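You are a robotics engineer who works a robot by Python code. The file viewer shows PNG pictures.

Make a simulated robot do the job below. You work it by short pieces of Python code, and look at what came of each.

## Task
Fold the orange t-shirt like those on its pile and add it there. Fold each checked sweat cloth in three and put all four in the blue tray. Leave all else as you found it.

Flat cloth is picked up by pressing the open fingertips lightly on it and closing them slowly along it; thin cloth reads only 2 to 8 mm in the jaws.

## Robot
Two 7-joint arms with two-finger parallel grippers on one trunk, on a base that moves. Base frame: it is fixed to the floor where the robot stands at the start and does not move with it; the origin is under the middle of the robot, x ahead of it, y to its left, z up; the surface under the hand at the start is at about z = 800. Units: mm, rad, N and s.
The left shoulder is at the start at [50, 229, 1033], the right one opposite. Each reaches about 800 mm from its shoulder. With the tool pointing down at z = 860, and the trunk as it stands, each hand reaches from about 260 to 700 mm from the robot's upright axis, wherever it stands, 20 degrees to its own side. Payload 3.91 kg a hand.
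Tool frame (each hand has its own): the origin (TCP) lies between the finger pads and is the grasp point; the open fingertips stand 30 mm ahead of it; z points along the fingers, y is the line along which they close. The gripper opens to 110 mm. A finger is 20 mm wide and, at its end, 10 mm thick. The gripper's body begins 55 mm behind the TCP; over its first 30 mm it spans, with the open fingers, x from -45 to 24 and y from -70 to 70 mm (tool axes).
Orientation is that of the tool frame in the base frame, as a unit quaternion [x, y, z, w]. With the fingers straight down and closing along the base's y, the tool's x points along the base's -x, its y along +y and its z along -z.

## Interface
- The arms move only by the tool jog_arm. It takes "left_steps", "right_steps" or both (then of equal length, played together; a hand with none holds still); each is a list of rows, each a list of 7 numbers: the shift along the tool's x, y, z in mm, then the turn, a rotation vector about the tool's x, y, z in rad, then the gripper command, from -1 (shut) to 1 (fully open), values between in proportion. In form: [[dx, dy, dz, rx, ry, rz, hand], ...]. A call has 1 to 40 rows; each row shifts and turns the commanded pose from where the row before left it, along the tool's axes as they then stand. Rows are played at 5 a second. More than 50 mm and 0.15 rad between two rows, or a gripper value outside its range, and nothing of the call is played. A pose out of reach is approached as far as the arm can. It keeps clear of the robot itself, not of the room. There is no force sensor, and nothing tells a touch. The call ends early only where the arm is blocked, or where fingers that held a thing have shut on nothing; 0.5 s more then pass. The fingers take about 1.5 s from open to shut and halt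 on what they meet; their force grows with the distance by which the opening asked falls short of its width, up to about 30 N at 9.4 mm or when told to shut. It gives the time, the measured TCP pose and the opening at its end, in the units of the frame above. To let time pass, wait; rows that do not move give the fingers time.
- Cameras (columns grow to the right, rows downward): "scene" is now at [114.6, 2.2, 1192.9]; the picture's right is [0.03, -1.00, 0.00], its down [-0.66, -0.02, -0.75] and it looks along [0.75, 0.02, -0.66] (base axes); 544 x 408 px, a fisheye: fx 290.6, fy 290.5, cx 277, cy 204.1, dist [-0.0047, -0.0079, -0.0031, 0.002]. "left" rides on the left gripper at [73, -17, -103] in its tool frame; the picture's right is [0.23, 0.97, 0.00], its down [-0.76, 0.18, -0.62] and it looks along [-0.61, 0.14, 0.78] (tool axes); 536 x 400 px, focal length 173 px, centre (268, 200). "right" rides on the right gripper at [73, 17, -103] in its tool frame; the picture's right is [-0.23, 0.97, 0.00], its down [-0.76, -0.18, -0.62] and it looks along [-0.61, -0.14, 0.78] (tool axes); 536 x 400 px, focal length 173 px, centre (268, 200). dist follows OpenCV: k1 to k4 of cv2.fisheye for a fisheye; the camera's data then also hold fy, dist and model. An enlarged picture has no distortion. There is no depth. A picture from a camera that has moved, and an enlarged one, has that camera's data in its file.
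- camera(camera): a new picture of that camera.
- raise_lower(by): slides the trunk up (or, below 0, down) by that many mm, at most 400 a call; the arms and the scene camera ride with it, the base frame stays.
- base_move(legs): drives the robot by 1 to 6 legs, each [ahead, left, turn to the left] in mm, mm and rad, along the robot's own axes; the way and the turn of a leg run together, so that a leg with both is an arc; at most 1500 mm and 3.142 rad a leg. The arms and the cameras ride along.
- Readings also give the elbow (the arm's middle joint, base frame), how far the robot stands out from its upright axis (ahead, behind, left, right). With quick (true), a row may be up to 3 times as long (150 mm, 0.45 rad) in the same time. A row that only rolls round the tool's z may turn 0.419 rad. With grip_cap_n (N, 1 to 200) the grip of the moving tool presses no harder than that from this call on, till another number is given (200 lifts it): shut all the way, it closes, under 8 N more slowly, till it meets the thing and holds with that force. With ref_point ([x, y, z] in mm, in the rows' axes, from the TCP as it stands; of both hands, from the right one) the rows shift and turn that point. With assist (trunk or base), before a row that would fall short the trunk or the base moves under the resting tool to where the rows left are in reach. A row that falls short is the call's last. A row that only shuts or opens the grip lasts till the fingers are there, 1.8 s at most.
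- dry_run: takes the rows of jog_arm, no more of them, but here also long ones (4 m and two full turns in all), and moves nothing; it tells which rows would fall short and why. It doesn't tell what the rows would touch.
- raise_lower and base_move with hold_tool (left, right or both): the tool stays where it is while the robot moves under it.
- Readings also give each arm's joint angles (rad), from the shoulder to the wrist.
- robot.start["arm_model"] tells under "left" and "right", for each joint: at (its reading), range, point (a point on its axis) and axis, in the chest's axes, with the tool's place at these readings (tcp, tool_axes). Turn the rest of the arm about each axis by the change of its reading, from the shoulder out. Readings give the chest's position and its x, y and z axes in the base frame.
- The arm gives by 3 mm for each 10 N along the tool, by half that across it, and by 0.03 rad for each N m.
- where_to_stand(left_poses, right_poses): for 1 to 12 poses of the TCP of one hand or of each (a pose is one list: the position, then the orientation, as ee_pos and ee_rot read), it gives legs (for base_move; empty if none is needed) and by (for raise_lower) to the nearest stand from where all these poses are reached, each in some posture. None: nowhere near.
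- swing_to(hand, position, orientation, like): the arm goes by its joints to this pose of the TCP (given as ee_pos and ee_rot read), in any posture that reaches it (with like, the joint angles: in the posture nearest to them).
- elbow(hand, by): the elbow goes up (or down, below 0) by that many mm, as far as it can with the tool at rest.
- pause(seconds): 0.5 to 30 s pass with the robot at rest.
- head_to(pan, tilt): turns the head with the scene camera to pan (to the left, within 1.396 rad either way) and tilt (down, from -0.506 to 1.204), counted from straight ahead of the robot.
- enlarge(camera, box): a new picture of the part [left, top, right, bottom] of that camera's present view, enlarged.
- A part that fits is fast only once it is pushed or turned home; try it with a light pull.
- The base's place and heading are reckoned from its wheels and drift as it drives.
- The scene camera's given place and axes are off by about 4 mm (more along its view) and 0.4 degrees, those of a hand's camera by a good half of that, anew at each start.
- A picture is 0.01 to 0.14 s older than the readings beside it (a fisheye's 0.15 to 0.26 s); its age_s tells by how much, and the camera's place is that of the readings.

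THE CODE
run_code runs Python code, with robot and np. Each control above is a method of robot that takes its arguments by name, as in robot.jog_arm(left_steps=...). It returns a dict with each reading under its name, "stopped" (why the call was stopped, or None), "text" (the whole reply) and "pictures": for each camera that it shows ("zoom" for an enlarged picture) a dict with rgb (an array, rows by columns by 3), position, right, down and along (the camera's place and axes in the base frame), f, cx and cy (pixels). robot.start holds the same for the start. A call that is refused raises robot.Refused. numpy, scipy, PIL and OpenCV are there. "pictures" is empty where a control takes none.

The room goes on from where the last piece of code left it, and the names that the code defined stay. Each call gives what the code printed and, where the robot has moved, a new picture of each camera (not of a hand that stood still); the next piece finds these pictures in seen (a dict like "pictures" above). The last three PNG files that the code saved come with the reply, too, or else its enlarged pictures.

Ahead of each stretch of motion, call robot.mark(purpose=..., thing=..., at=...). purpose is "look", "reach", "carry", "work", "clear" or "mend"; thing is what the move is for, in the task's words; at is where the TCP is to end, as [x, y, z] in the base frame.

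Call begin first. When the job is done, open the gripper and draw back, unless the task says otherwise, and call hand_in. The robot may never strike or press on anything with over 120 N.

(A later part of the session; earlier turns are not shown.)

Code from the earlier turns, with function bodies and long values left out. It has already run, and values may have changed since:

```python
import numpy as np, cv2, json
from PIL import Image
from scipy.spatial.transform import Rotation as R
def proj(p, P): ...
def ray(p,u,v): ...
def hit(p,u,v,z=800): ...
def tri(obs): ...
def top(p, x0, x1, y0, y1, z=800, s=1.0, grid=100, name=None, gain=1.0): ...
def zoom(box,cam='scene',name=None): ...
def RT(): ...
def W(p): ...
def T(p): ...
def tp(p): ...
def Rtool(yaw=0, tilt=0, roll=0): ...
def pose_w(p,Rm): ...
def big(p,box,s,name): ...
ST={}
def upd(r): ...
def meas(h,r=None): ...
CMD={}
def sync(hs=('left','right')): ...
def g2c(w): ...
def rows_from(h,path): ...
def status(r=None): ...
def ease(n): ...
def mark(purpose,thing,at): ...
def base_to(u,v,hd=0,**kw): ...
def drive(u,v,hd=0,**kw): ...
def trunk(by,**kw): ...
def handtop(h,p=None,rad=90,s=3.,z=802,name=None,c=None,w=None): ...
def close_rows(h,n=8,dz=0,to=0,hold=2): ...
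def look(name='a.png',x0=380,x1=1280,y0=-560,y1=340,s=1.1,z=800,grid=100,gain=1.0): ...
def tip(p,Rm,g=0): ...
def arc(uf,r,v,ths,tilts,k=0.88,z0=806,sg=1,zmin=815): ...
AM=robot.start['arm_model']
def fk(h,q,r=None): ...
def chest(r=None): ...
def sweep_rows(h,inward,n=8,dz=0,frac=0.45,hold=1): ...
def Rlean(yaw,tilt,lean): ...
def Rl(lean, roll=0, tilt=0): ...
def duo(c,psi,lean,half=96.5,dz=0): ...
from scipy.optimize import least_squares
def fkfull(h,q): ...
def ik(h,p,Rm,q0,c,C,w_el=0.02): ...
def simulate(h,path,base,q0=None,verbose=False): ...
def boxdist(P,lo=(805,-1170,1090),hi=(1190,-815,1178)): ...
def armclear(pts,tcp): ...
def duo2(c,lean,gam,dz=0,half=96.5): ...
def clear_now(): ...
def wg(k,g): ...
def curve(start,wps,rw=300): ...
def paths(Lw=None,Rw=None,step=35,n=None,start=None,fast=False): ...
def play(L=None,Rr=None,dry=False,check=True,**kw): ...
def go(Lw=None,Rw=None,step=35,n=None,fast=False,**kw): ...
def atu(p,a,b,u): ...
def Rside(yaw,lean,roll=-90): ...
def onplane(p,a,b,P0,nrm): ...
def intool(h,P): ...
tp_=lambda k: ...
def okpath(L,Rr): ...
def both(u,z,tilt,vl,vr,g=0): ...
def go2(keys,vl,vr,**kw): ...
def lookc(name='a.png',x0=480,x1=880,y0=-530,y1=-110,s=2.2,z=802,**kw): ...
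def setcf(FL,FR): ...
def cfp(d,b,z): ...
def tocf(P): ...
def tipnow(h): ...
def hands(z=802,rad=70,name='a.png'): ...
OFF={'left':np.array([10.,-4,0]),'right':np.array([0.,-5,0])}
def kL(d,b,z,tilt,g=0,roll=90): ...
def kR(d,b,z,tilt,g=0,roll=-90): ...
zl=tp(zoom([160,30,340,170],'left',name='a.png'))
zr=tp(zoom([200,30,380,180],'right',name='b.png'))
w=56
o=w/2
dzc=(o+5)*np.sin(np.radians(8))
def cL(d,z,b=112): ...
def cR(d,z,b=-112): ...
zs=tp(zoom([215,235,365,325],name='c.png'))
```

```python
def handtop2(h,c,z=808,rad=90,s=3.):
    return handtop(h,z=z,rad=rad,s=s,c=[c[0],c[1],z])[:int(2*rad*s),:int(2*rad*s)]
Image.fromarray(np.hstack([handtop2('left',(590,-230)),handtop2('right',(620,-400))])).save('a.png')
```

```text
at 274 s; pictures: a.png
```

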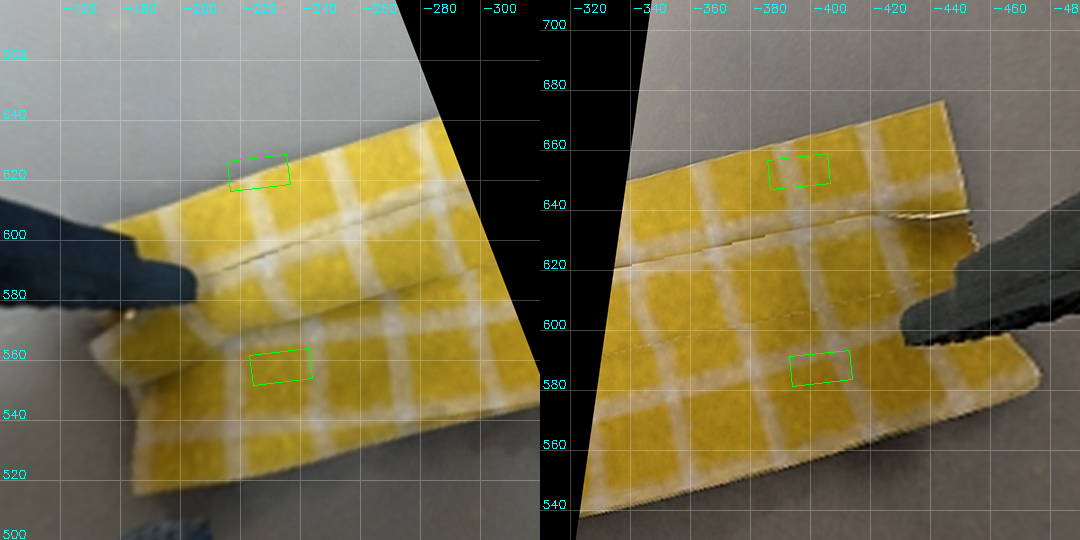

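```python
zl=tp(zoom([190,110,310,200],'left')); zr=tp(zoom([280,115,400,205],'right'))
Image.fromarray(np.hstack([zl['rgb'],zr['rgb']])).save('a.png')
```

```text
at 274 s; pictures: a.png
```

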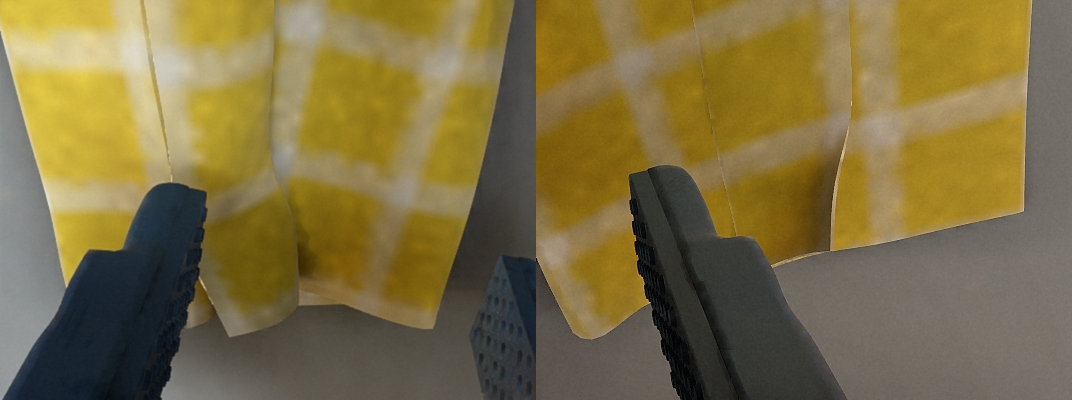

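```python
mark('mend','yellow checked sweat cloth',[570,-192,838])
RkL=Rtool(16,0,90); RkR=Rtool(13,0,-90)
go([tip([568,-194,834],RkL,40),tip([570,-192,810],RkL,38)],[tip([622,-438,834],RkR,38),tip([628,-439,805.5],RkR,36)],step=16)
zl=tp(zoom([200,110,340,215],'left')); zr=tp(zoom([200,110,340,215],'right'))
Image.fromarray(np.hstack([zl['rgb'],zr['rgb']])).save('a.png')
```

```text
t 275.5 stopped None base [ 184.3 -322.9] hd 0.000 chest z 1178.9
  left [ 570.3 -192.1  838.7] err [ 0.3 -0.1 -1.3] 0.3deg w 36.8 elbow [ 493.3   75.2 1142. ] q [1.46, 0.65, -1.94, 1.94, -1.83, 1.2, 0.07]
  right [ 628.3 -438.8  835. ] err [ 0.3  0.2 -0.5] 0.3deg w 37.5 elbow [ 524.2 -668.3 1188. ] q [1.64, 0.43, -2.17, 1.68, -1.56, 1.0, -0.58]
at 276 s; pictures: scene, right, left, a.png
```

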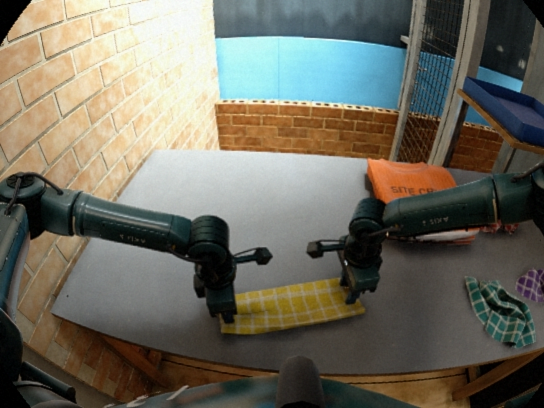

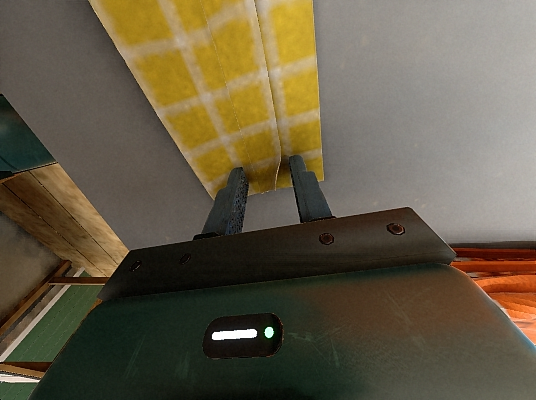

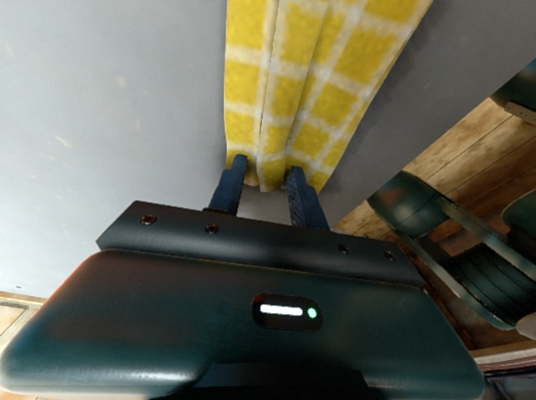

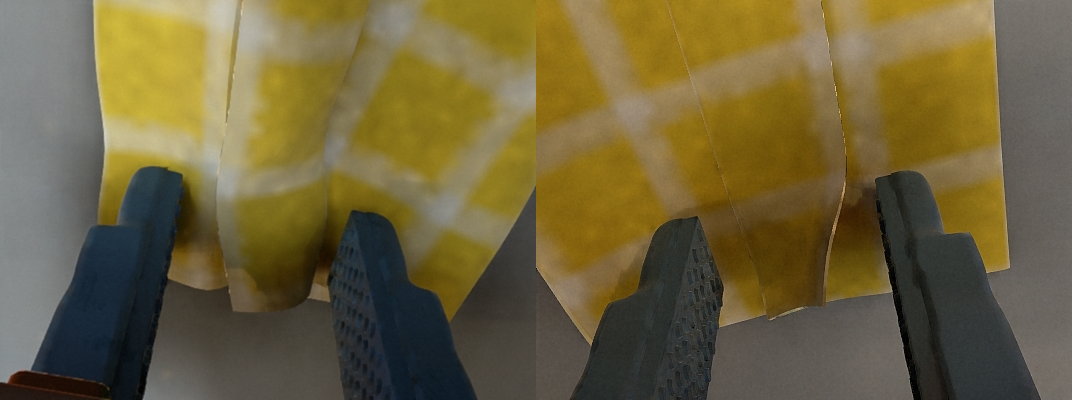

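```python
aa=np.array([np.cos(np.radians(14.5)),np.sin(np.radians(14.5))])
def sweep_up(h,inward,n=7,dz=4,frac=0.3):
    p,Rm,g=CMD[h]; inward=np.array([inward[0],inward[1],0.])
    out=[(p+inward*g*frac*f+np.array([0,0,dz*f]),Rm,g*(1-f)) for f in np.arange(1,n+1)/n]
    return out+[out[-1]]*2
play(sweep_up('left',-aa),sweep_up('right',-aa))
a3=np.r_[aa,0]; b3=np.array([-aa[1],aa[0],0])
go([(CMD['left'][0]+18*a3+2*b3+[0,0,32],RkL,0)],[(CMD['right'][0]+20*a3-2*b3+[0,0,36],RkR,0)],n=4)
zl=tp(zoom([170,20,370,200],'left')); zr=tp(zoom([170,20,370,200],'right'))
Image.fromarray(np.hstack([zl['rgb'],zr['rgb']])).save('a.png')
zs=tp(zoom([215,245,375,345],name='c.png'))
```

```text
t 277.4 stopped None base [ 184.3 -322.9] hd 0.000 chest z 1178.9
  left [ 559.8 -194.6  843. ] err [ 0.8  0.3 -1. ] 0.3deg w 2.5 elbow [ 492.6   76.4 1144. ] q [1.46, 0.65, -1.94, 1.98, -1.84, 1.21, 0.11]
  right [ 618.1 -441.1  840.1] err [0.5 0.6 0.6] 0.1deg w 1.6 elbow [ 520.7 -674.8 1192.9] q [1.66, 0.45, -2.18, 1.73, -1.58, 1.0, -0.55]
t 278.7 stopped None base [ 184.3 -322.9] hd 0.000 chest z 1178.2
  left [ 576.4 -188.8  874.6] err [ 0.5 -0.3 -1.4] 0.3deg w 2.5 elbow [ 490.6   81.9 1164.1] q [1.54, 0.67, -1.92, 1.97, -1.75, 1.24, 0.05]
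  right [ 637.6 -437.5  876.1] err [0.2 1.1 0.6] 0.1deg w 1.6 elbow [ 519.7 -674.5 1207.9] q [1.71, 0.45, -2.12, 1.69, -1.49, 1.07, -0.62]
at 279 s; pictures: scene, right, left, a.png, c.png
```

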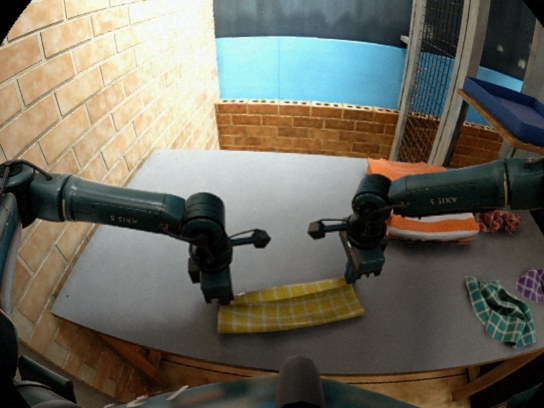

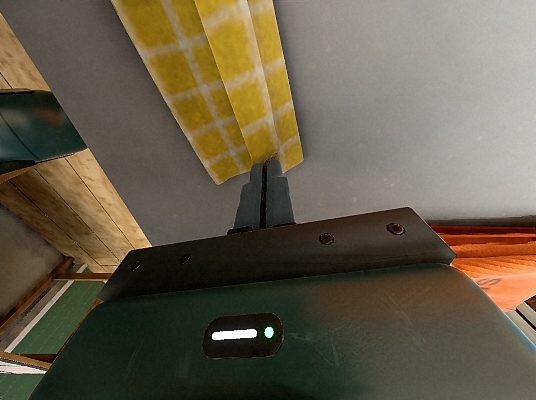

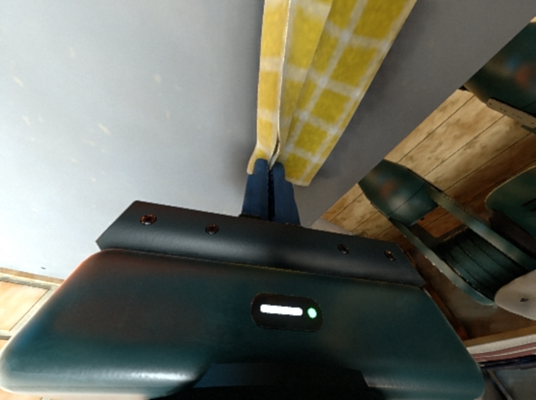

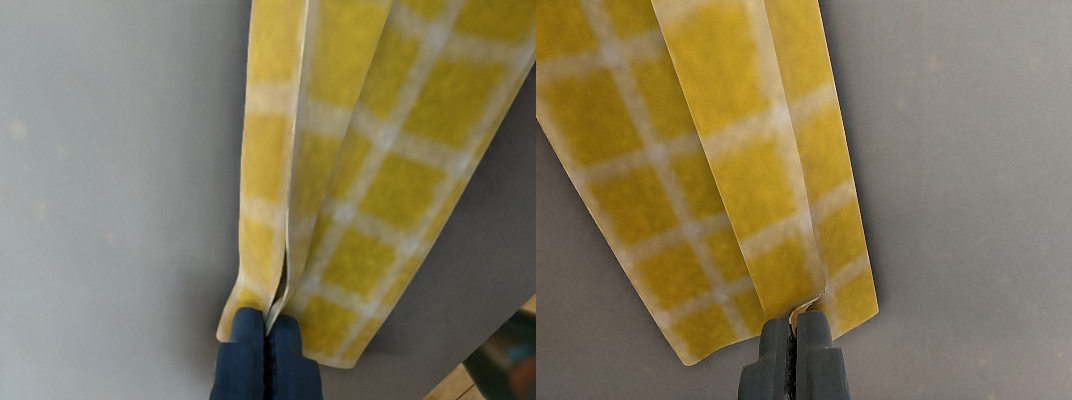

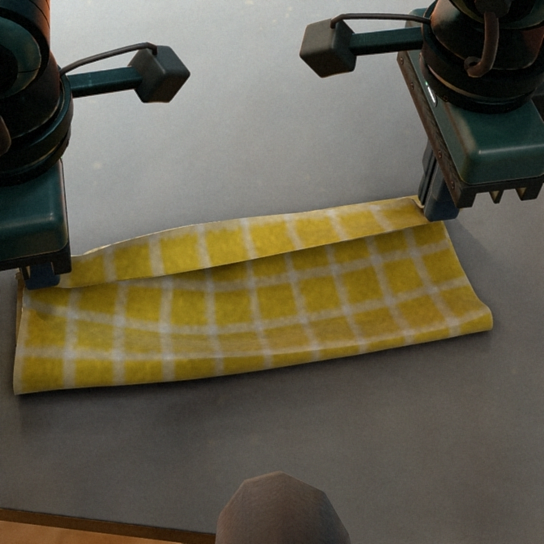

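```python
tL=CMD['left'][0]-[0,0,30]; tR=CMD['right'][0]-[0,0,30]
go([tip(tL+26*a3+3*b3+[0,0,17],Rtool(16,15,90))],[tip(tR+26*a3-3*b3+[0,0,19],Rtool(13,15,-90))],n=5)
zl=tp(zoom([170,20,370,200],'left')); zr=tp(zoom([170,20,370,200],'right'))
Image.fromarray(np.hstack([zl['rgb'],zr['rgb']])).save('a.png')
zs=tp(zoom([215,245,375,345],name='c.png'))
```

```text
t 280.2 stopped None base [ 184.3 -322.9] hd 0.000 chest z 1178.5
  left [ 593.4 -181.3  891.1] err [ 0.6 -0.1 -0.9] 0.3deg w 2.5 elbow [ 489.8   83.2 1176. ] q [1.59, 0.68, -1.96, 2.09, -2.02, 1.29, 0.24]
  right [ 656.  -435.8  893.3] err [ 0.2  1.  -0.2] 0.3deg w 1.6 elbow [ 511.2 -688.1 1226.7] q [1.78, 0.5, -2.18, 1.84, -1.78, 0.93, -0.38]
at 280 s; pictures: scene, right, left, a.png, c.png
```

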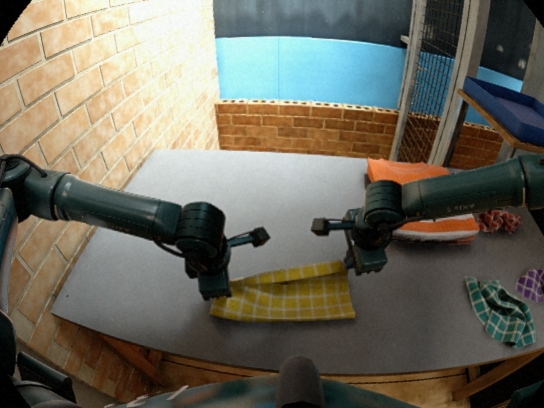

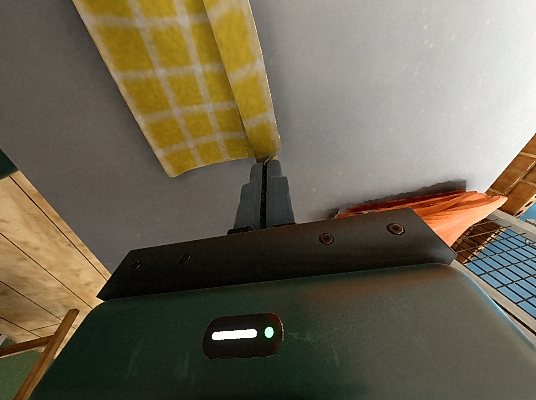

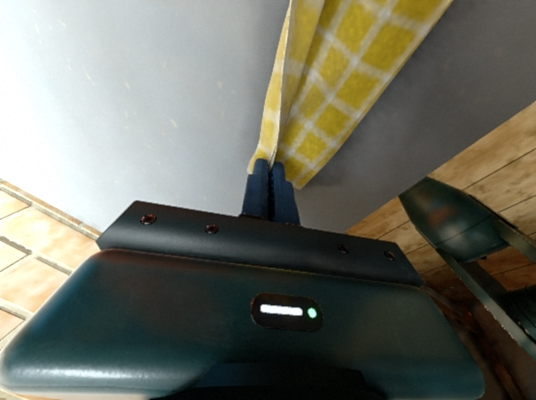

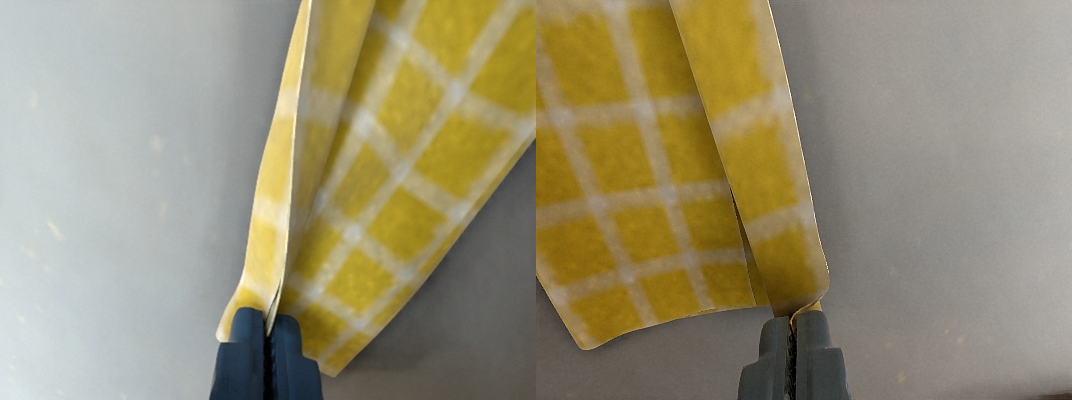

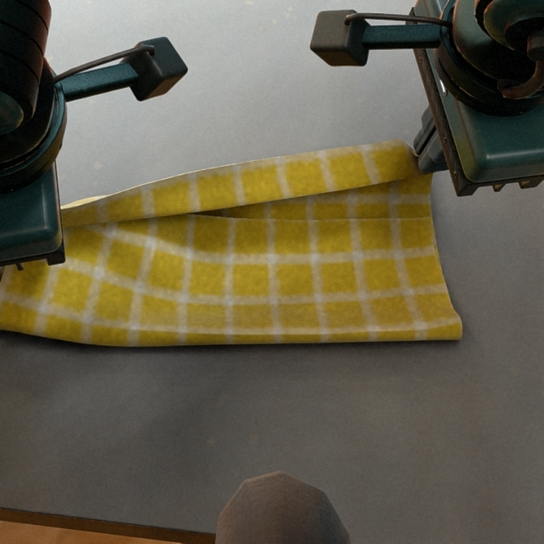

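```python
tL=tipnow('left'); tR=CMD['right'][0]+30*CMD['right'][1][:,2]; print(tL,tR)
go([tip(tL+[-8,-2,-30],Rtool(12,5,90),0)],[tip(tR+[0,0,8],Rtool(10,10,-90))],n=4,quiet=True)
go([tip(tL+[-8,-2,-30],Rtool(12,5,90),30),tip(tL+[-8,4,5],Rtool(12,0,90),34)],[tip(tR+[0,0,10],Rtool(10,10,-90)),tip(tR+[-2,0,17],Rtool(10,10,-90))],n=6)
zl=tp(zoom([170,20,370,200],'left')); zr=tp(zoom([170,20,370,200],'right'))
Image.fromarray(np.hstack([zl['rgb'],zr['rgb']])).save('a.png')
zs=tp(zoom([205,235,375,345],name='c.png'))
```

```text
[ 600.9 -179.2  862.1] [ 663.3 -435.   864.5]
t 283.2 stopped None base [ 184.3 -322.9] hd 0.000 chest z 1178.5
  left [ 593.  -175.1  896.8] err [ 0.1  0.2 -0.3] 0.3deg w 32.2 elbow [ 484.5   91.3 1175.1] q [1.58, 0.71, -1.89, 1.95, -1.68, 1.28, -0.1]
  right [ 657.6 -435.6  911.3] err [1.4 0.3 0.3] 0.4deg w 1.6 elbow [ 511.9 -684.1 1234. ] q [1.81, 0.48, -2.13, 1.78, -1.61, 1.01, -0.46]
at 283 s; pictures: scene, right, left, a.png, c.png
```

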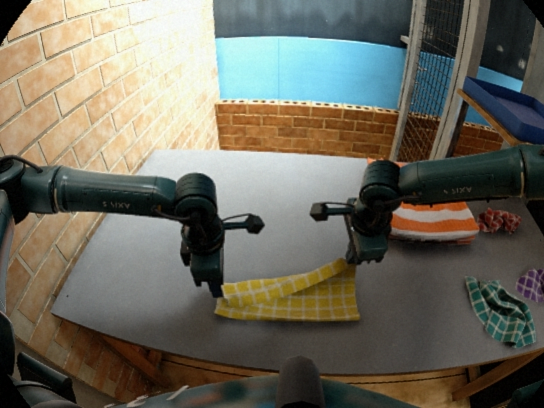

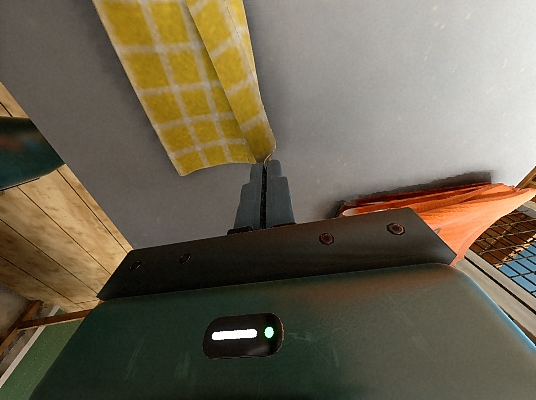

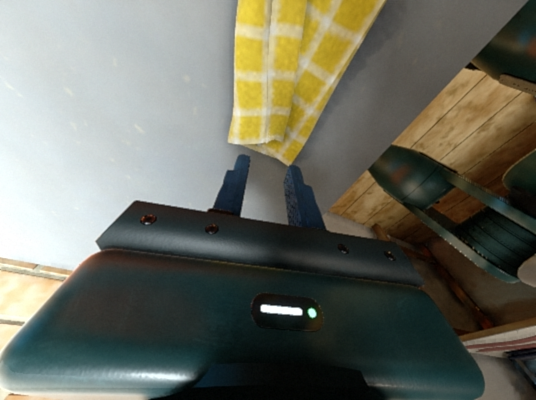

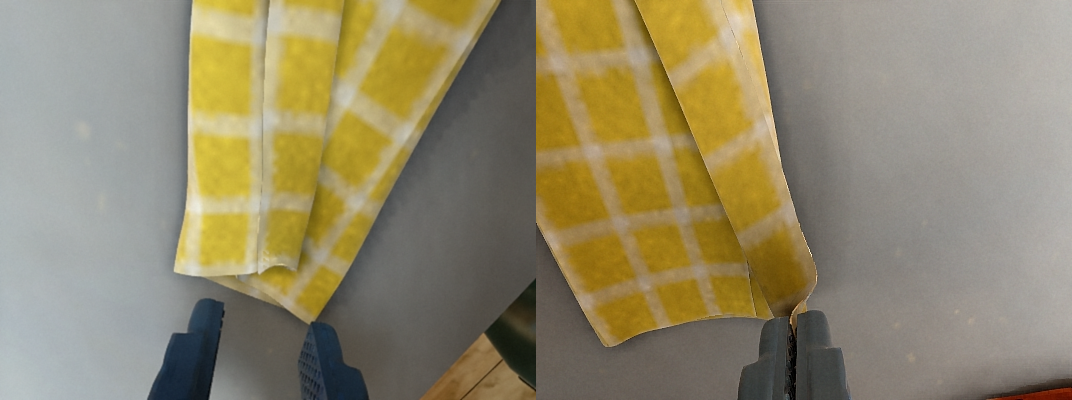

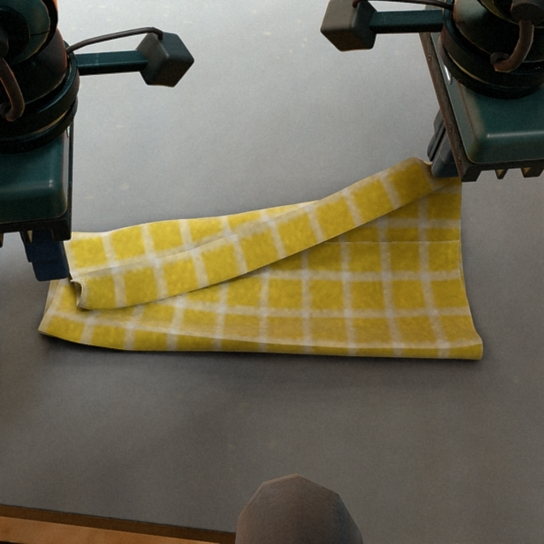

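```python
mark('mend','yellow checked sweat cloth',[660,-400,1260])
go([tip([560,-130,900],Rtool(0,0,90),32),tip([540,-110,960],Rtool(0,0,90),32),tip([535,-105,980],Rtool(0,0,90),32)],
   [tip([660,-410,980],Rtool(5,10,-90)),tip([655,-385,1110],Rtool(0,20,-90)),tip([655,-385,1235],Rtool(0,32,-90))],step=30)
upd(robot.pause(seconds=1.0))
def hangzoom(h,name='a.png',half=75,L=430):
    s=tp(robot.camera(camera='scene')['pictures']['scene']); t_=tipnow(h)
    uv=proj(s,np.array([t_,t_-[0,0,L]])); c=uv[:,0].mean()
    return tp(zoom([c-half,max(0,uv[0,1]-10),c+half,uv[1,1]+10],name=name))
ha=hangzoom('right')
```

```text
t 286.2 stopped None base [ 184.3 -322.9] hd 0.000 chest z 1178.7
  left [ 534.6 -105.5 1009.6] err [-0.4 -0.5 -0.4] 0.5deg w 32.2 elbow [ 401.7  163.4 1224. ] q [1.87, 1.05, -1.83, 2.25, -1.46, 1.48, -0.39]
  right [ 641.  -385.  1260.8] err [1.9 0.  0.4] 0.3deg w 1.6 elbow [ 432.2 -663.7 1391.9] q [2.41, 0.42, -1.77, 1.74, -1.33, 1.45, -0.31]
at 288 s; pictures: scene, right, left, a.png
```

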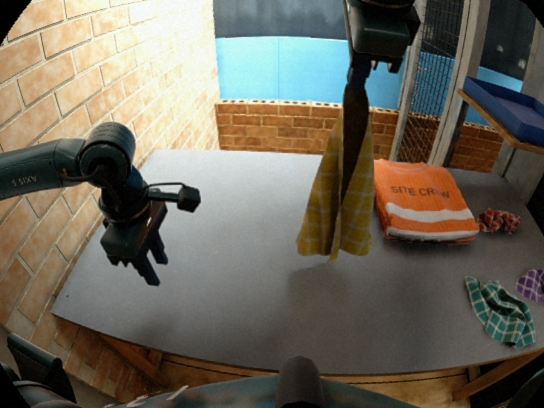

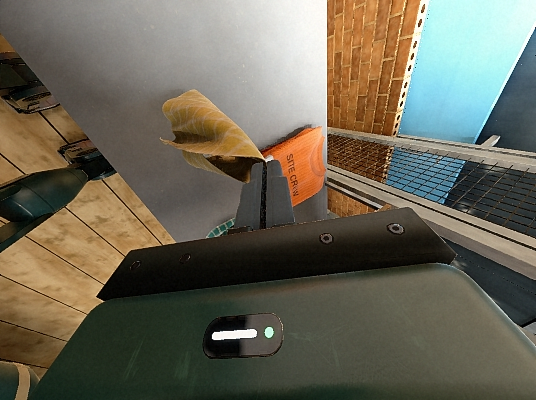

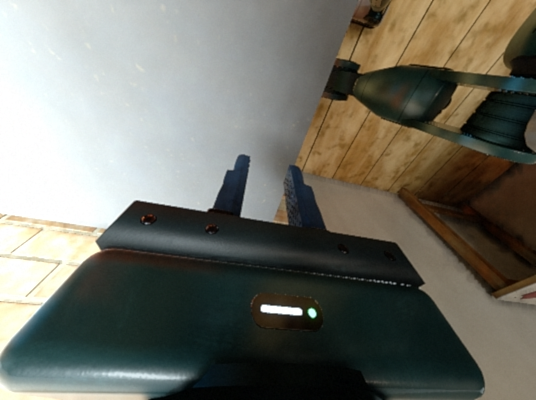

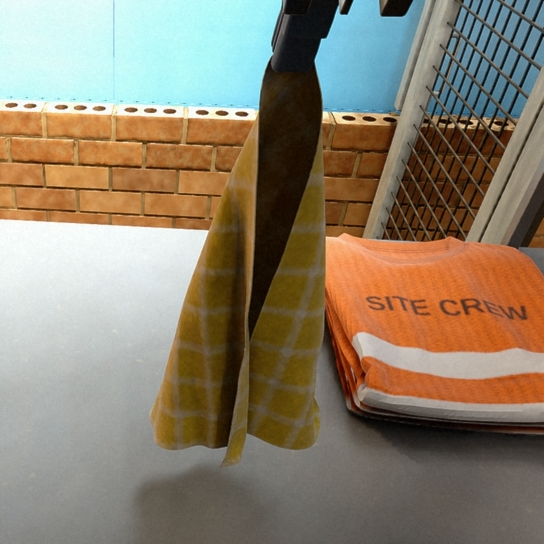

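```python
hb=tp(zoom([285,185,385,270],name='a.png'))
hr=tp(zoom([150,80,280,190],'right',name='b.png'))
hc=tp(zoom([305,75,395,200],name='c.png'))
```

```text
at 288 s; pictures: a.png, b.png, c.png
```

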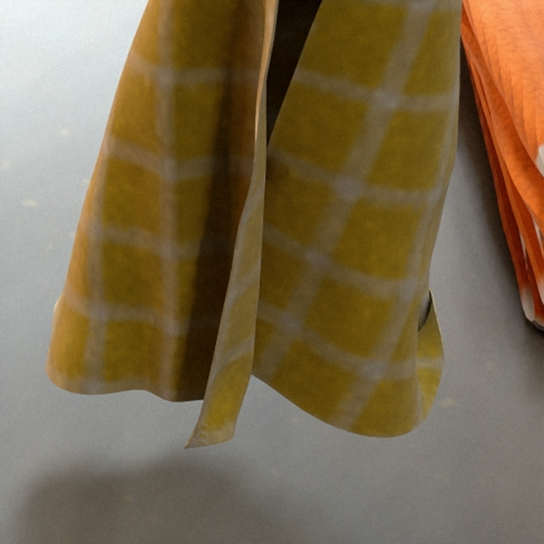

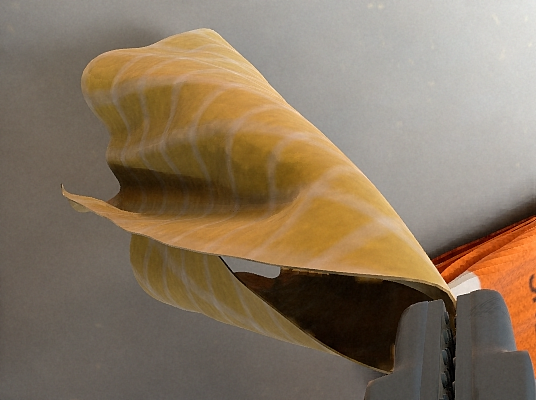

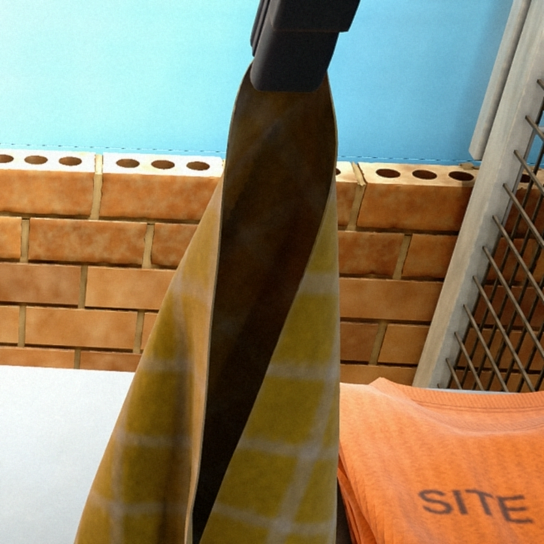

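```python
B,e=tri([(hb,186,447),(hr,62,185)]); t_=tipnow('right'); print('B',B,e,np.linalg.norm(B-t_),B-t_)
print(tri([(hb,200,402),(hr,108,200)]))
rot=-40; T1=np.array([720,-330,1235.])
Bp=T1+R.from_euler('z',rot,degrees=True).apply(B-t_); print('B predicted',Bp)
gam=90+rot; dd=np.array([np.sin(np.radians(gam)),-np.cos(np.radians(gam)),0])
mark('reach','yellow checked sweat cloth',Bp)
La=[tip([540,-150,985],Rside(25,-40,90),34),tip(Bp-85*dd+[0,0,8],Rside(gam,-80,90),34)]
Ra=[tip((t_+T1)/2,Rtool(rot/2,28,-90)),tip(T1,Rtool(rot,24,-90))]
L,Rr=paths(La,Ra,step=28); print(okpath(L,Rr))
```

```text
B [ 587.7 -360.4  963.9] [0.6875812546701984, 0.6875812546700809] 280.79423503713866 [ -69.1   24.6 -271. ]
(array([ 603.2, -368.9,  968.2]), [4.885849085450523, 4.885849085450439])
B predicted [ 682.8 -266.7  964. ]
(True, 'every row is in reach')
at 288 s; pictures: scene
```

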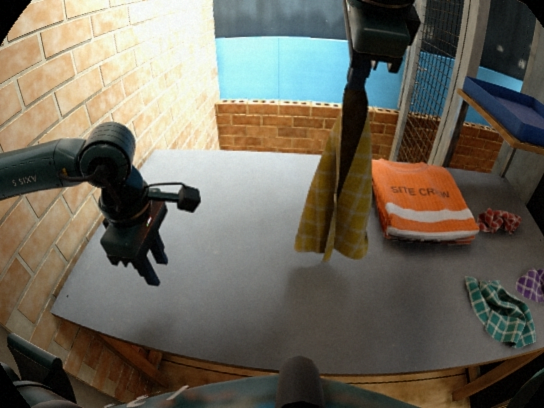

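```python
play(L,Rr); upd(robot.pause(seconds=1.5))
def zoomat(P,cam='scene',half=40,name=None,dy=0):
    s=tp(robot.camera(camera=cam)['pictures'][cam]); uv=proj(s,np.array(P,float)); H,Wd=s['rgb'].shape[:2]
    hy=half*(1 if cam=='scene' else 0.75)
    cx=np.clip(uv[0],half,Wd-half); cy=np.clip(uv[1]+dy,hy,H-hy)
    return tp(zoom([cx-half,cy-hy,cx+half,cy+hy],cam,name))
hb=zoomat(Bp,name='b.png',dy=-10); hl=zoomat(Bp,'left',80,'a.png')
```

```text
t 293.0 stopped None base [ 184.3 -322.9] hd 0.000 chest z 1179.3
  left [ 595.6 -192.5  976.1] err [ 0.5  0.6 -1.1] 0.4deg w 32.2 elbow [246.2 144.7 982.9] q [-0.04, 0.92, -0.47, 2.34, -2.85, 0.36, 0.48]
  right [ 712.1 -322.  1262.7] err [1.5 0.1 0.3] 0.3deg w 1.6 elbow [ 469.4 -503.8 1377.1] q [2.29, -0.1, -1.91, 0.92, -1.19, 1.74, 0.01]
at 295 s; pictures: scene, right, left, b.png, a.png
```

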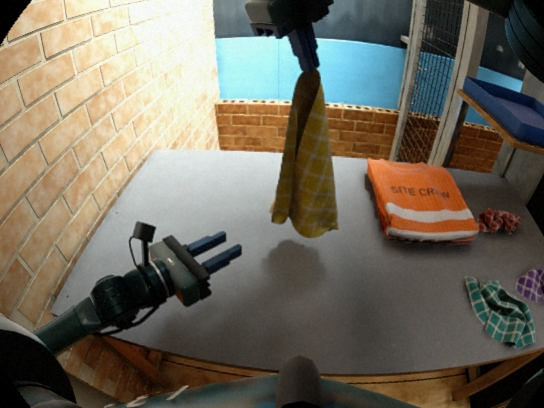

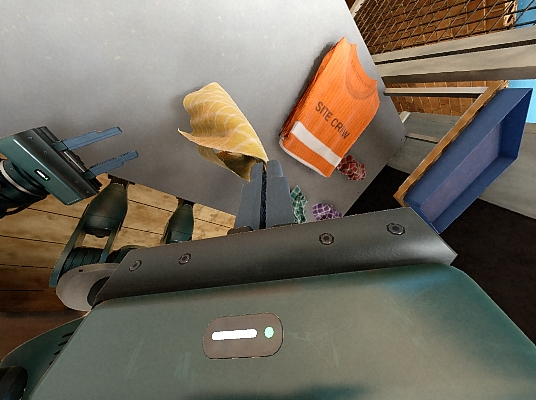

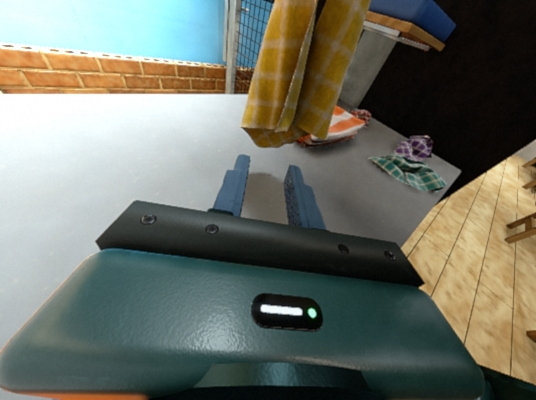

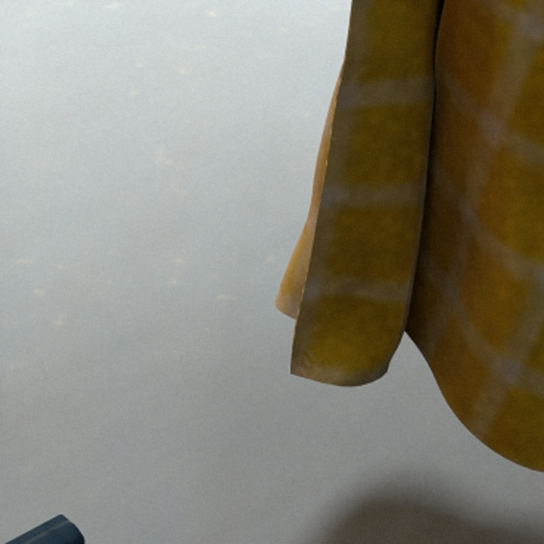

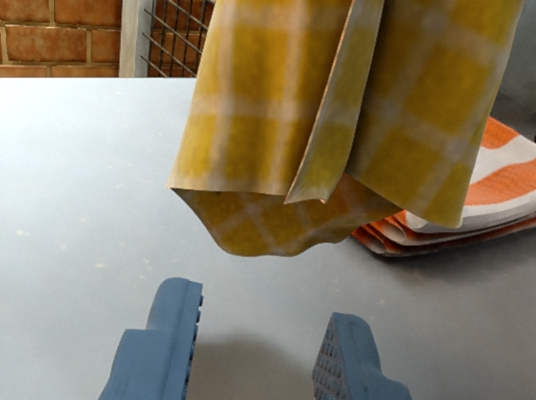

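```python
B,e=tri([(hb,291,374),(hl,285,203)]); print('B',B,e,intool('left',B))
B2,e=tri([(hb,386,374),(hl,327,200)]); print('B2',B2,e,intool('left',B2))
B3,e=tri([(hb,305,290),(hl,312,140)]); print('B3',B3,e,intool('left',B3))
print(np.degrees(np.arctan2((B2-B)[0],-(B2-B)[1])))
```

```text
B [ 676.4 -271.5  962.8] [3.555689715520491, 3.555689715520554] [  6.7   8.7 113.2]
B2 [ 680.5 -297.5  959.3] [2.2249940346376778, 2.2249940346377297] [  6.8  26.1 133.3]
B3 [ 678.6 -275.6  987.8] [0.17665884651572808, 0.17665884651573008] [ 32.1  10.3 113.1]
8.963812456192777
at 295 s; pictures: none, as the robot has not moved
```

```python
gam=28; dd=np.array([np.sin(np.radians(gam)),-np.cos(np.radians(gam)),0])
tg=B+np.array([7,-18,12])
Rg=Rside(gam,-80,90)
L,Rr=paths([tip(tg-55*dd+[0,0,2],Rg,30),tip(tg,Rg,30)],None,step=18); print(okpath(L,None)); play(L,None)
hb=zoomat(B,name='b.png',dy=-5); hl=tp(zoom([190,90,350,210],'left',name='a.png'))
```

```text
(True, 'every row is in reach')
t 298.6 stopped None base [ 184.3 -322.9] hd 0.000 chest z 1179.4
  left [ 669.4 -263.9  979. ] err [-0.  -0.5 -1. ] 0.3deg w 29.2 elbow [ 419.7  140.6 1094.9] q [1.14, 0.93, -1.6, 1.92, -2.35, -0.09, 0.39]
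  right [ 712.  -322.  1262.6] err [1.4 0.2 0.2] 0.3deg w 1.6 elbow [ 469.4 -503.8 1377.1] q [2.29, -0.1, -1.91, 0.92, -1.19, 1.74, 0.01]
at 299 s; pictures: scene, left, b.png, a.png
```

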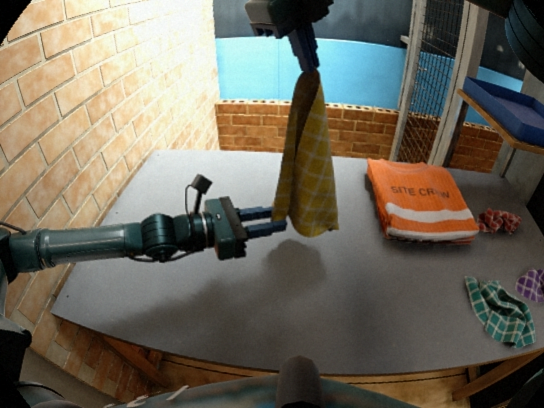

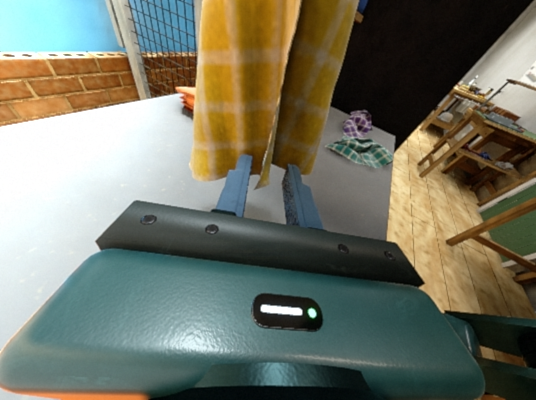

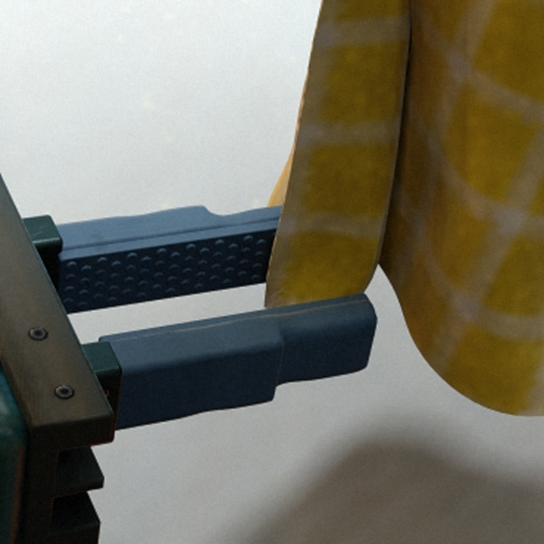

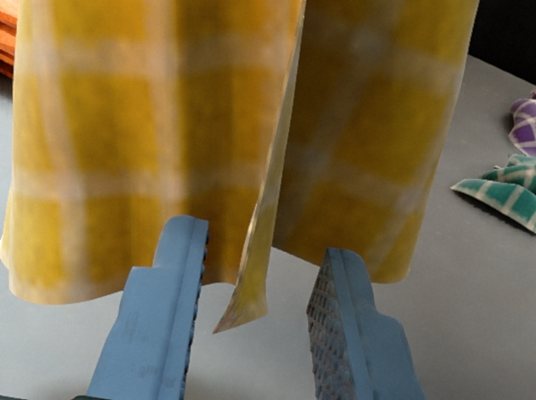

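```python
def shut(h,dy=0):
    p,Rm,g=CMD[h]; rows=[(p+dy*0.6*Rm[:,1],Rm,g/2)]+[(p+dy*Rm[:,1],Rm,0)]*2
    return play(rows,None) if h=='left' else play(None,rows)
shut('left')
mark('work','yellow checked sweat cloth',[915,-320,1140])
VL,VR=-192,-448
def findpath(cands,step=26,**kw):
    for i,(La,Ra) in enumerate(cands):
        L,Rr=paths(La,Ra,step=step,**kw); ok,t=okpath(L,Rr)
        if ok: print('candidate',i,'rows',len(L or Rr)); return L,Rr
        print(i,t[:130])
    raise RuntimeError('no path')
Ra=[tip([730,-365,1225],Rtool(-25,24,-90)),tip([750,-420,1185],Rtool(-10,22,-90)),tip([810,-445,1140],Rtool(0,26,-90)),tip([930,VR,1120],Rtool(0,40,-90))]
c=[([tip([690,-260,988],Rside(y1,l1,90)),tip([725,-205,1040],Rside(y2,l2,90)),tip([805,-192,1112],Rl(-15,90,22)),tip([930,VL,1120],Rtool(0,40,90))],Ra) for y1,l1,y2,l2 in [(20,-70,12,-48),(10,-72,0,-50),(28,-65,25,-45),(5,-80,-10,-55)]]
L,Rr=findpath(c); print([int(np.linalg.norm(tp_(l)-tp_(r))) for l,r in zip(L,Rr)])
play(L,Rr); upd(robot.pause(seconds=0.8))
hb=tp(zoom([215,70,385,240],name='b.png'))
```

```text
t 299.7 stopped None base [ 184.3 -322.9] hd 0.000 chest z 1179.4
  left [ 669.4 -263.7  978.9] err [-0.1 -0.3 -1.1] 0.4deg w 1.9 elbow [ 419.7  140.6 1094.9] q [1.14, 0.93, -1.6, 1.92, -2.35, -0.09, 0.39]
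  right [ 712.1 -322.  1262.6] err [1.5 0.1 0.2] 0.3deg w 1.6 elbow [ 469.4 -503.8 1377.1] q [2.29, -0.1, -1.91, 0.92, -1.19, 1.74, 0.01]
0 left hand would fall short: row 7, 8, 9, 10, 11, 12, 13, 14, 15, 16, 19 (row 7: joint 3, 5 at its end (1 is at the shoulder); shor
1 left hand would fall short: row 8, 9, 10, 11, 12, 13, 14, 15, 16, 17 (row 8: joint 3, 5 at its end (1 is at the shoulder); short b
2 left hand would fall short: row 7, 8, 9, 10, 11, 12, 13, 14, 15, 16, 18, 20 (row 7: joint 3, 5 at its end (1 is at the shoulder); 
3 left hand would fall short: row 11, 12, 13, 14, 15, 16, 17, 18, 19, 20 (row 11: joint 3, 5 at its end (1 is at the shoulder); shor
Traceback (most recent call last):
  File "code116", line 16, in <module>
    L,Rr=findpath(c); print([int(np.linalg.norm(tp_(l)-tp_(r))) for l,r in zip(L,Rr)])
         ~~~~~~~~^^^
  File "code116", line 13, in findpath
    raise RuntimeError('no path')
RuntimeError: no path
at 300 s; pictures: scene, left
```

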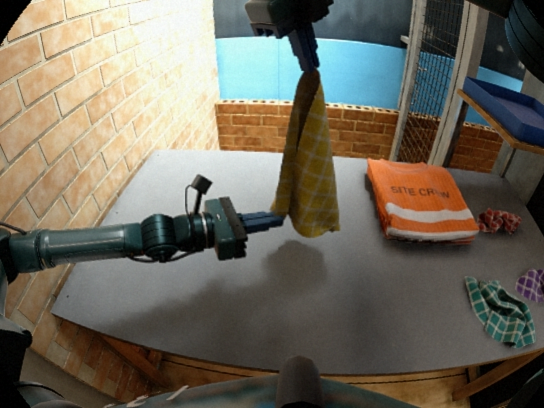

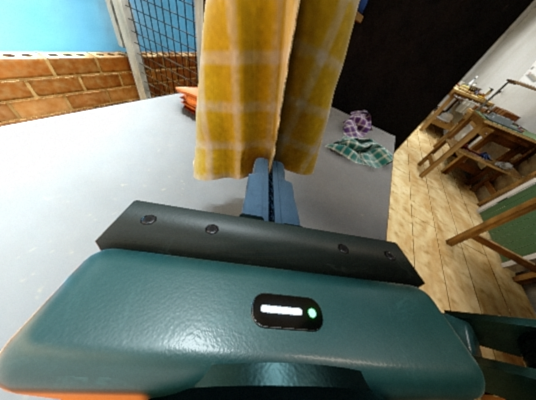

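```python
def orth(M): U,_,Vt=np.linalg.svd(M); return U@Vt
QN={'left':[1.8,0.4,-1.65,1.2,-1.6,1.3,-0.7],'right':[1.9,0.3,-2.0,1.2,-1.4,1.1,-0.7]}
def jpath(h,path,qn=None,lead=1.0):
    # keep the fingertip track of path, take the turn from a joint-space blend
    c,C=chest(); q0=np.array(ST['r'][h+'_joint angles'],float)
    q1,e,_=ik(h,path[-1][0],path[-1][1],np.array(qn or QN[h]),c,C)
    lo,hi=np.array(AM[h]['range']).T; out=[]; N=len(path); q=q0.copy()
    R0=C@orth(fk(h,q0)[1]); E0=R.from_matrix(CMD[h][1]@R0.T).as_rotvec()
    for i,k in enumerate(path):
        f=ease(N)[i]; fw=min(1,f*lead); qr=q0+(q1-q0)*np.array([f,f,f,f,fw,fw,fw]); P=C.T@(tp_(k)-c)
        def fn(x):
            t,ax,_=fk(h,x); return np.r_[t+30*ax[:,2]-P,np.array([5,5,5,5,30,30,30])*(x-qr)]
        q=least_squares(fn,np.clip(q,lo+1e-3,hi-1e-3),bounds=(lo,hi)).x
        Rm=R.from_rotvec(E0*(1-f)).as_matrix()@C@orth(fk(h,q)[1])
        out.append(tip(tp_(k),Rm if i<N-1 else k[1],k[2]))
    return out
def maxstep(h,P_):
    K=[CMD[h]]+P_
    return max(np.linalg.norm(a[0]-b[0]) for a,b in zip(K[:-1],K[1:])),max(R.from_matrix(a[1].T@b[1]).magnitude() for a,b in zip(K[:-1],K[1:]))
L,Rr=paths(c[0][0],Ra,step=24)
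Lj=jpath('left',L); print(len(Lj),maxstep('left',Lj),okpath(Lj,Rr))
print([np.round(k[1][:,2],1).tolist() for k in Lj[::3]])
print([int(np.linalg.norm(tp_(l)-tp_(r))) for l,r in zip(Lj,Rr)])
```

```text
22 (np.float64(23.34726576921934), 0.08928463155445085) (True, 'every row is in reach')
[[0.5, -0.9, -0.2], [0.5, -0.8, -0.3], [0.6, -0.7, -0.4], [0.7, -0.6, -0.4], [0.7, -0.5, -0.5], [0.7, -0.4, -0.6], [0.7, -0.2, -0.7], [0.6, -0.0, -0.8]]
[265, 265, 264, 262, 261, 260, 260, 261, 260, 256, 252, 251, 250, 251, 253, 254, 255, 256, 256, 256, 256, 256]
at 300 s; pictures: scene
```

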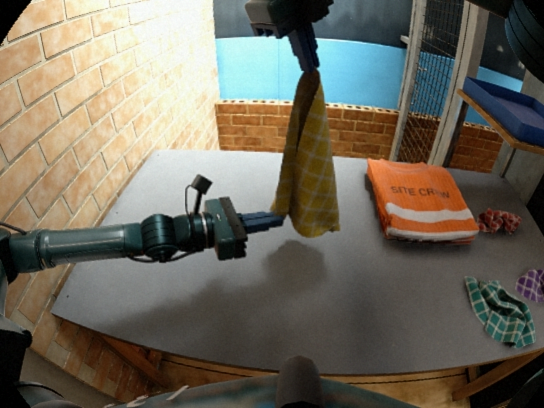

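```python
play(Lj,Rr); upd(robot.pause(seconds=0.8))
hb=tp(zoom([215,70,385,240],name='b.png'))
```

```text
t 304.6 stopped None base [ 184.3 -322.9] hd 0.000 chest z 1178.2
  left [ 910.5 -191.7 1142.3] err [-0.3  0.3 -0.7] 0.2deg w 1.9 elbow [ 522.8  -50.7 1289.1] q [1.97, 0.21, -2.08, 0.86, -1.42, 0.95, -0.88]
  right [ 912.2 -449.  1142.4] err [ 1.5 -1.  -0.6] 0.2deg w 1.6 elbow [ 528.1 -595.8 1271.9] q [1.9, 0.19, -1.92, 0.82, -1.56, 1.02, -0.89]
at 306 s; pictures: scene, right, left, b.png
```

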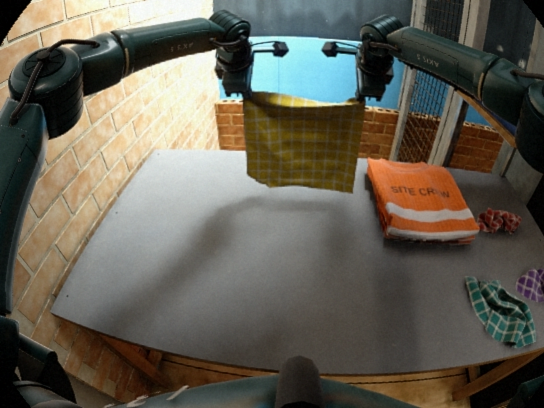

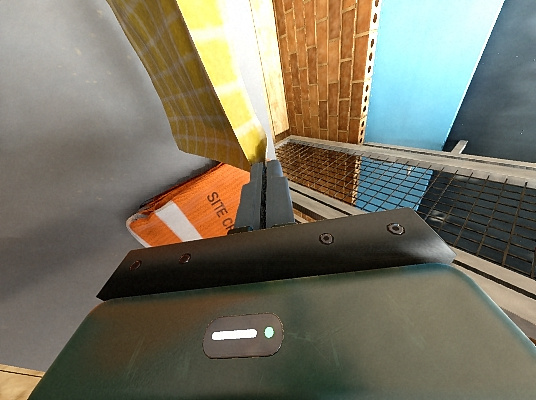

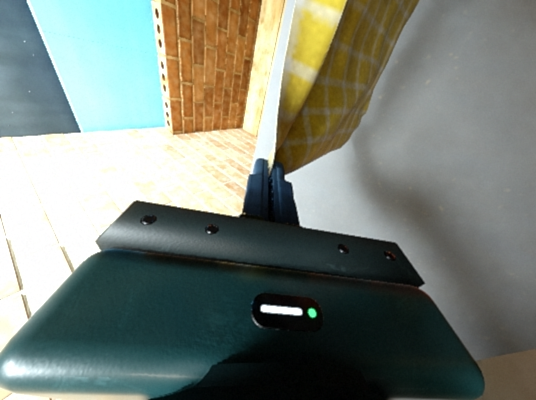

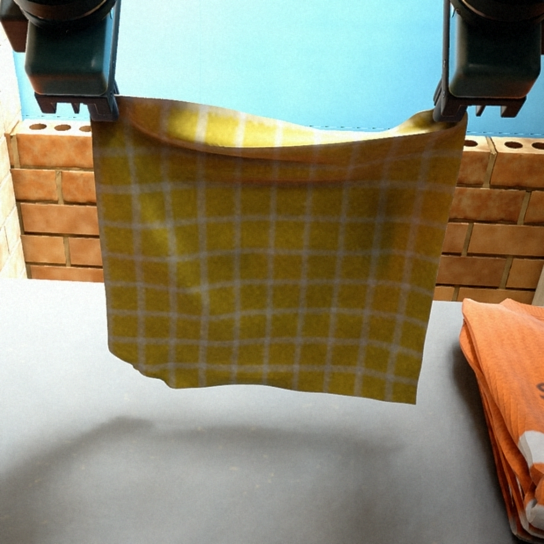

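```python
def lay(vl,vr,dl=22,dr=22,uend=505):
    keys=[(880,1076,36),(790,1024,30),(650,935,24),(uend+45,872,18),(uend,845,14)]
    La=[];Ra=[]
    for i,(u,z,t) in enumerate(keys):
        f=i/(len(keys)-1)
        La.append(tip(np.array([u-(22-dl)*f,vl,z+(22-dl)*(1-f)])+OFF['left'],Rtool(0,t,90)))
        Ra.append(tip(np.array([u-(22-dr)*f,vr,z+(22-dr)*(1-f)])+OFF['right'],Rtool(0,t,-90)))
    return go(La,Ra,step=26)
lay(-183,-447,22,9)
zz=lookc(x0=440,x1=840)
```

```text
t 310.6 stopped None base [ 184.3 -322.9] hd 0.000 chest z 1178.5
  left [ 507.5 -187.3  873.4] err [-0.3 -0.3 -0.7] 0.2deg w 1.9 elbow [ 495.1   74.  1200.8] q [1.71, 0.63, -2.22, 2.35, -2.18, 1.16, 0.31]
  right [ 485.2 -451.3  874.4] err [0.5 0.7 0.3] 0.5deg w 1.6 elbow [ 502.9 -709.  1201. ] q [1.7, 0.57, -2.23, 2.4, -2.2, 1.18, 0.42]
at 311 s; pictures: scene, right, left, a.png
```

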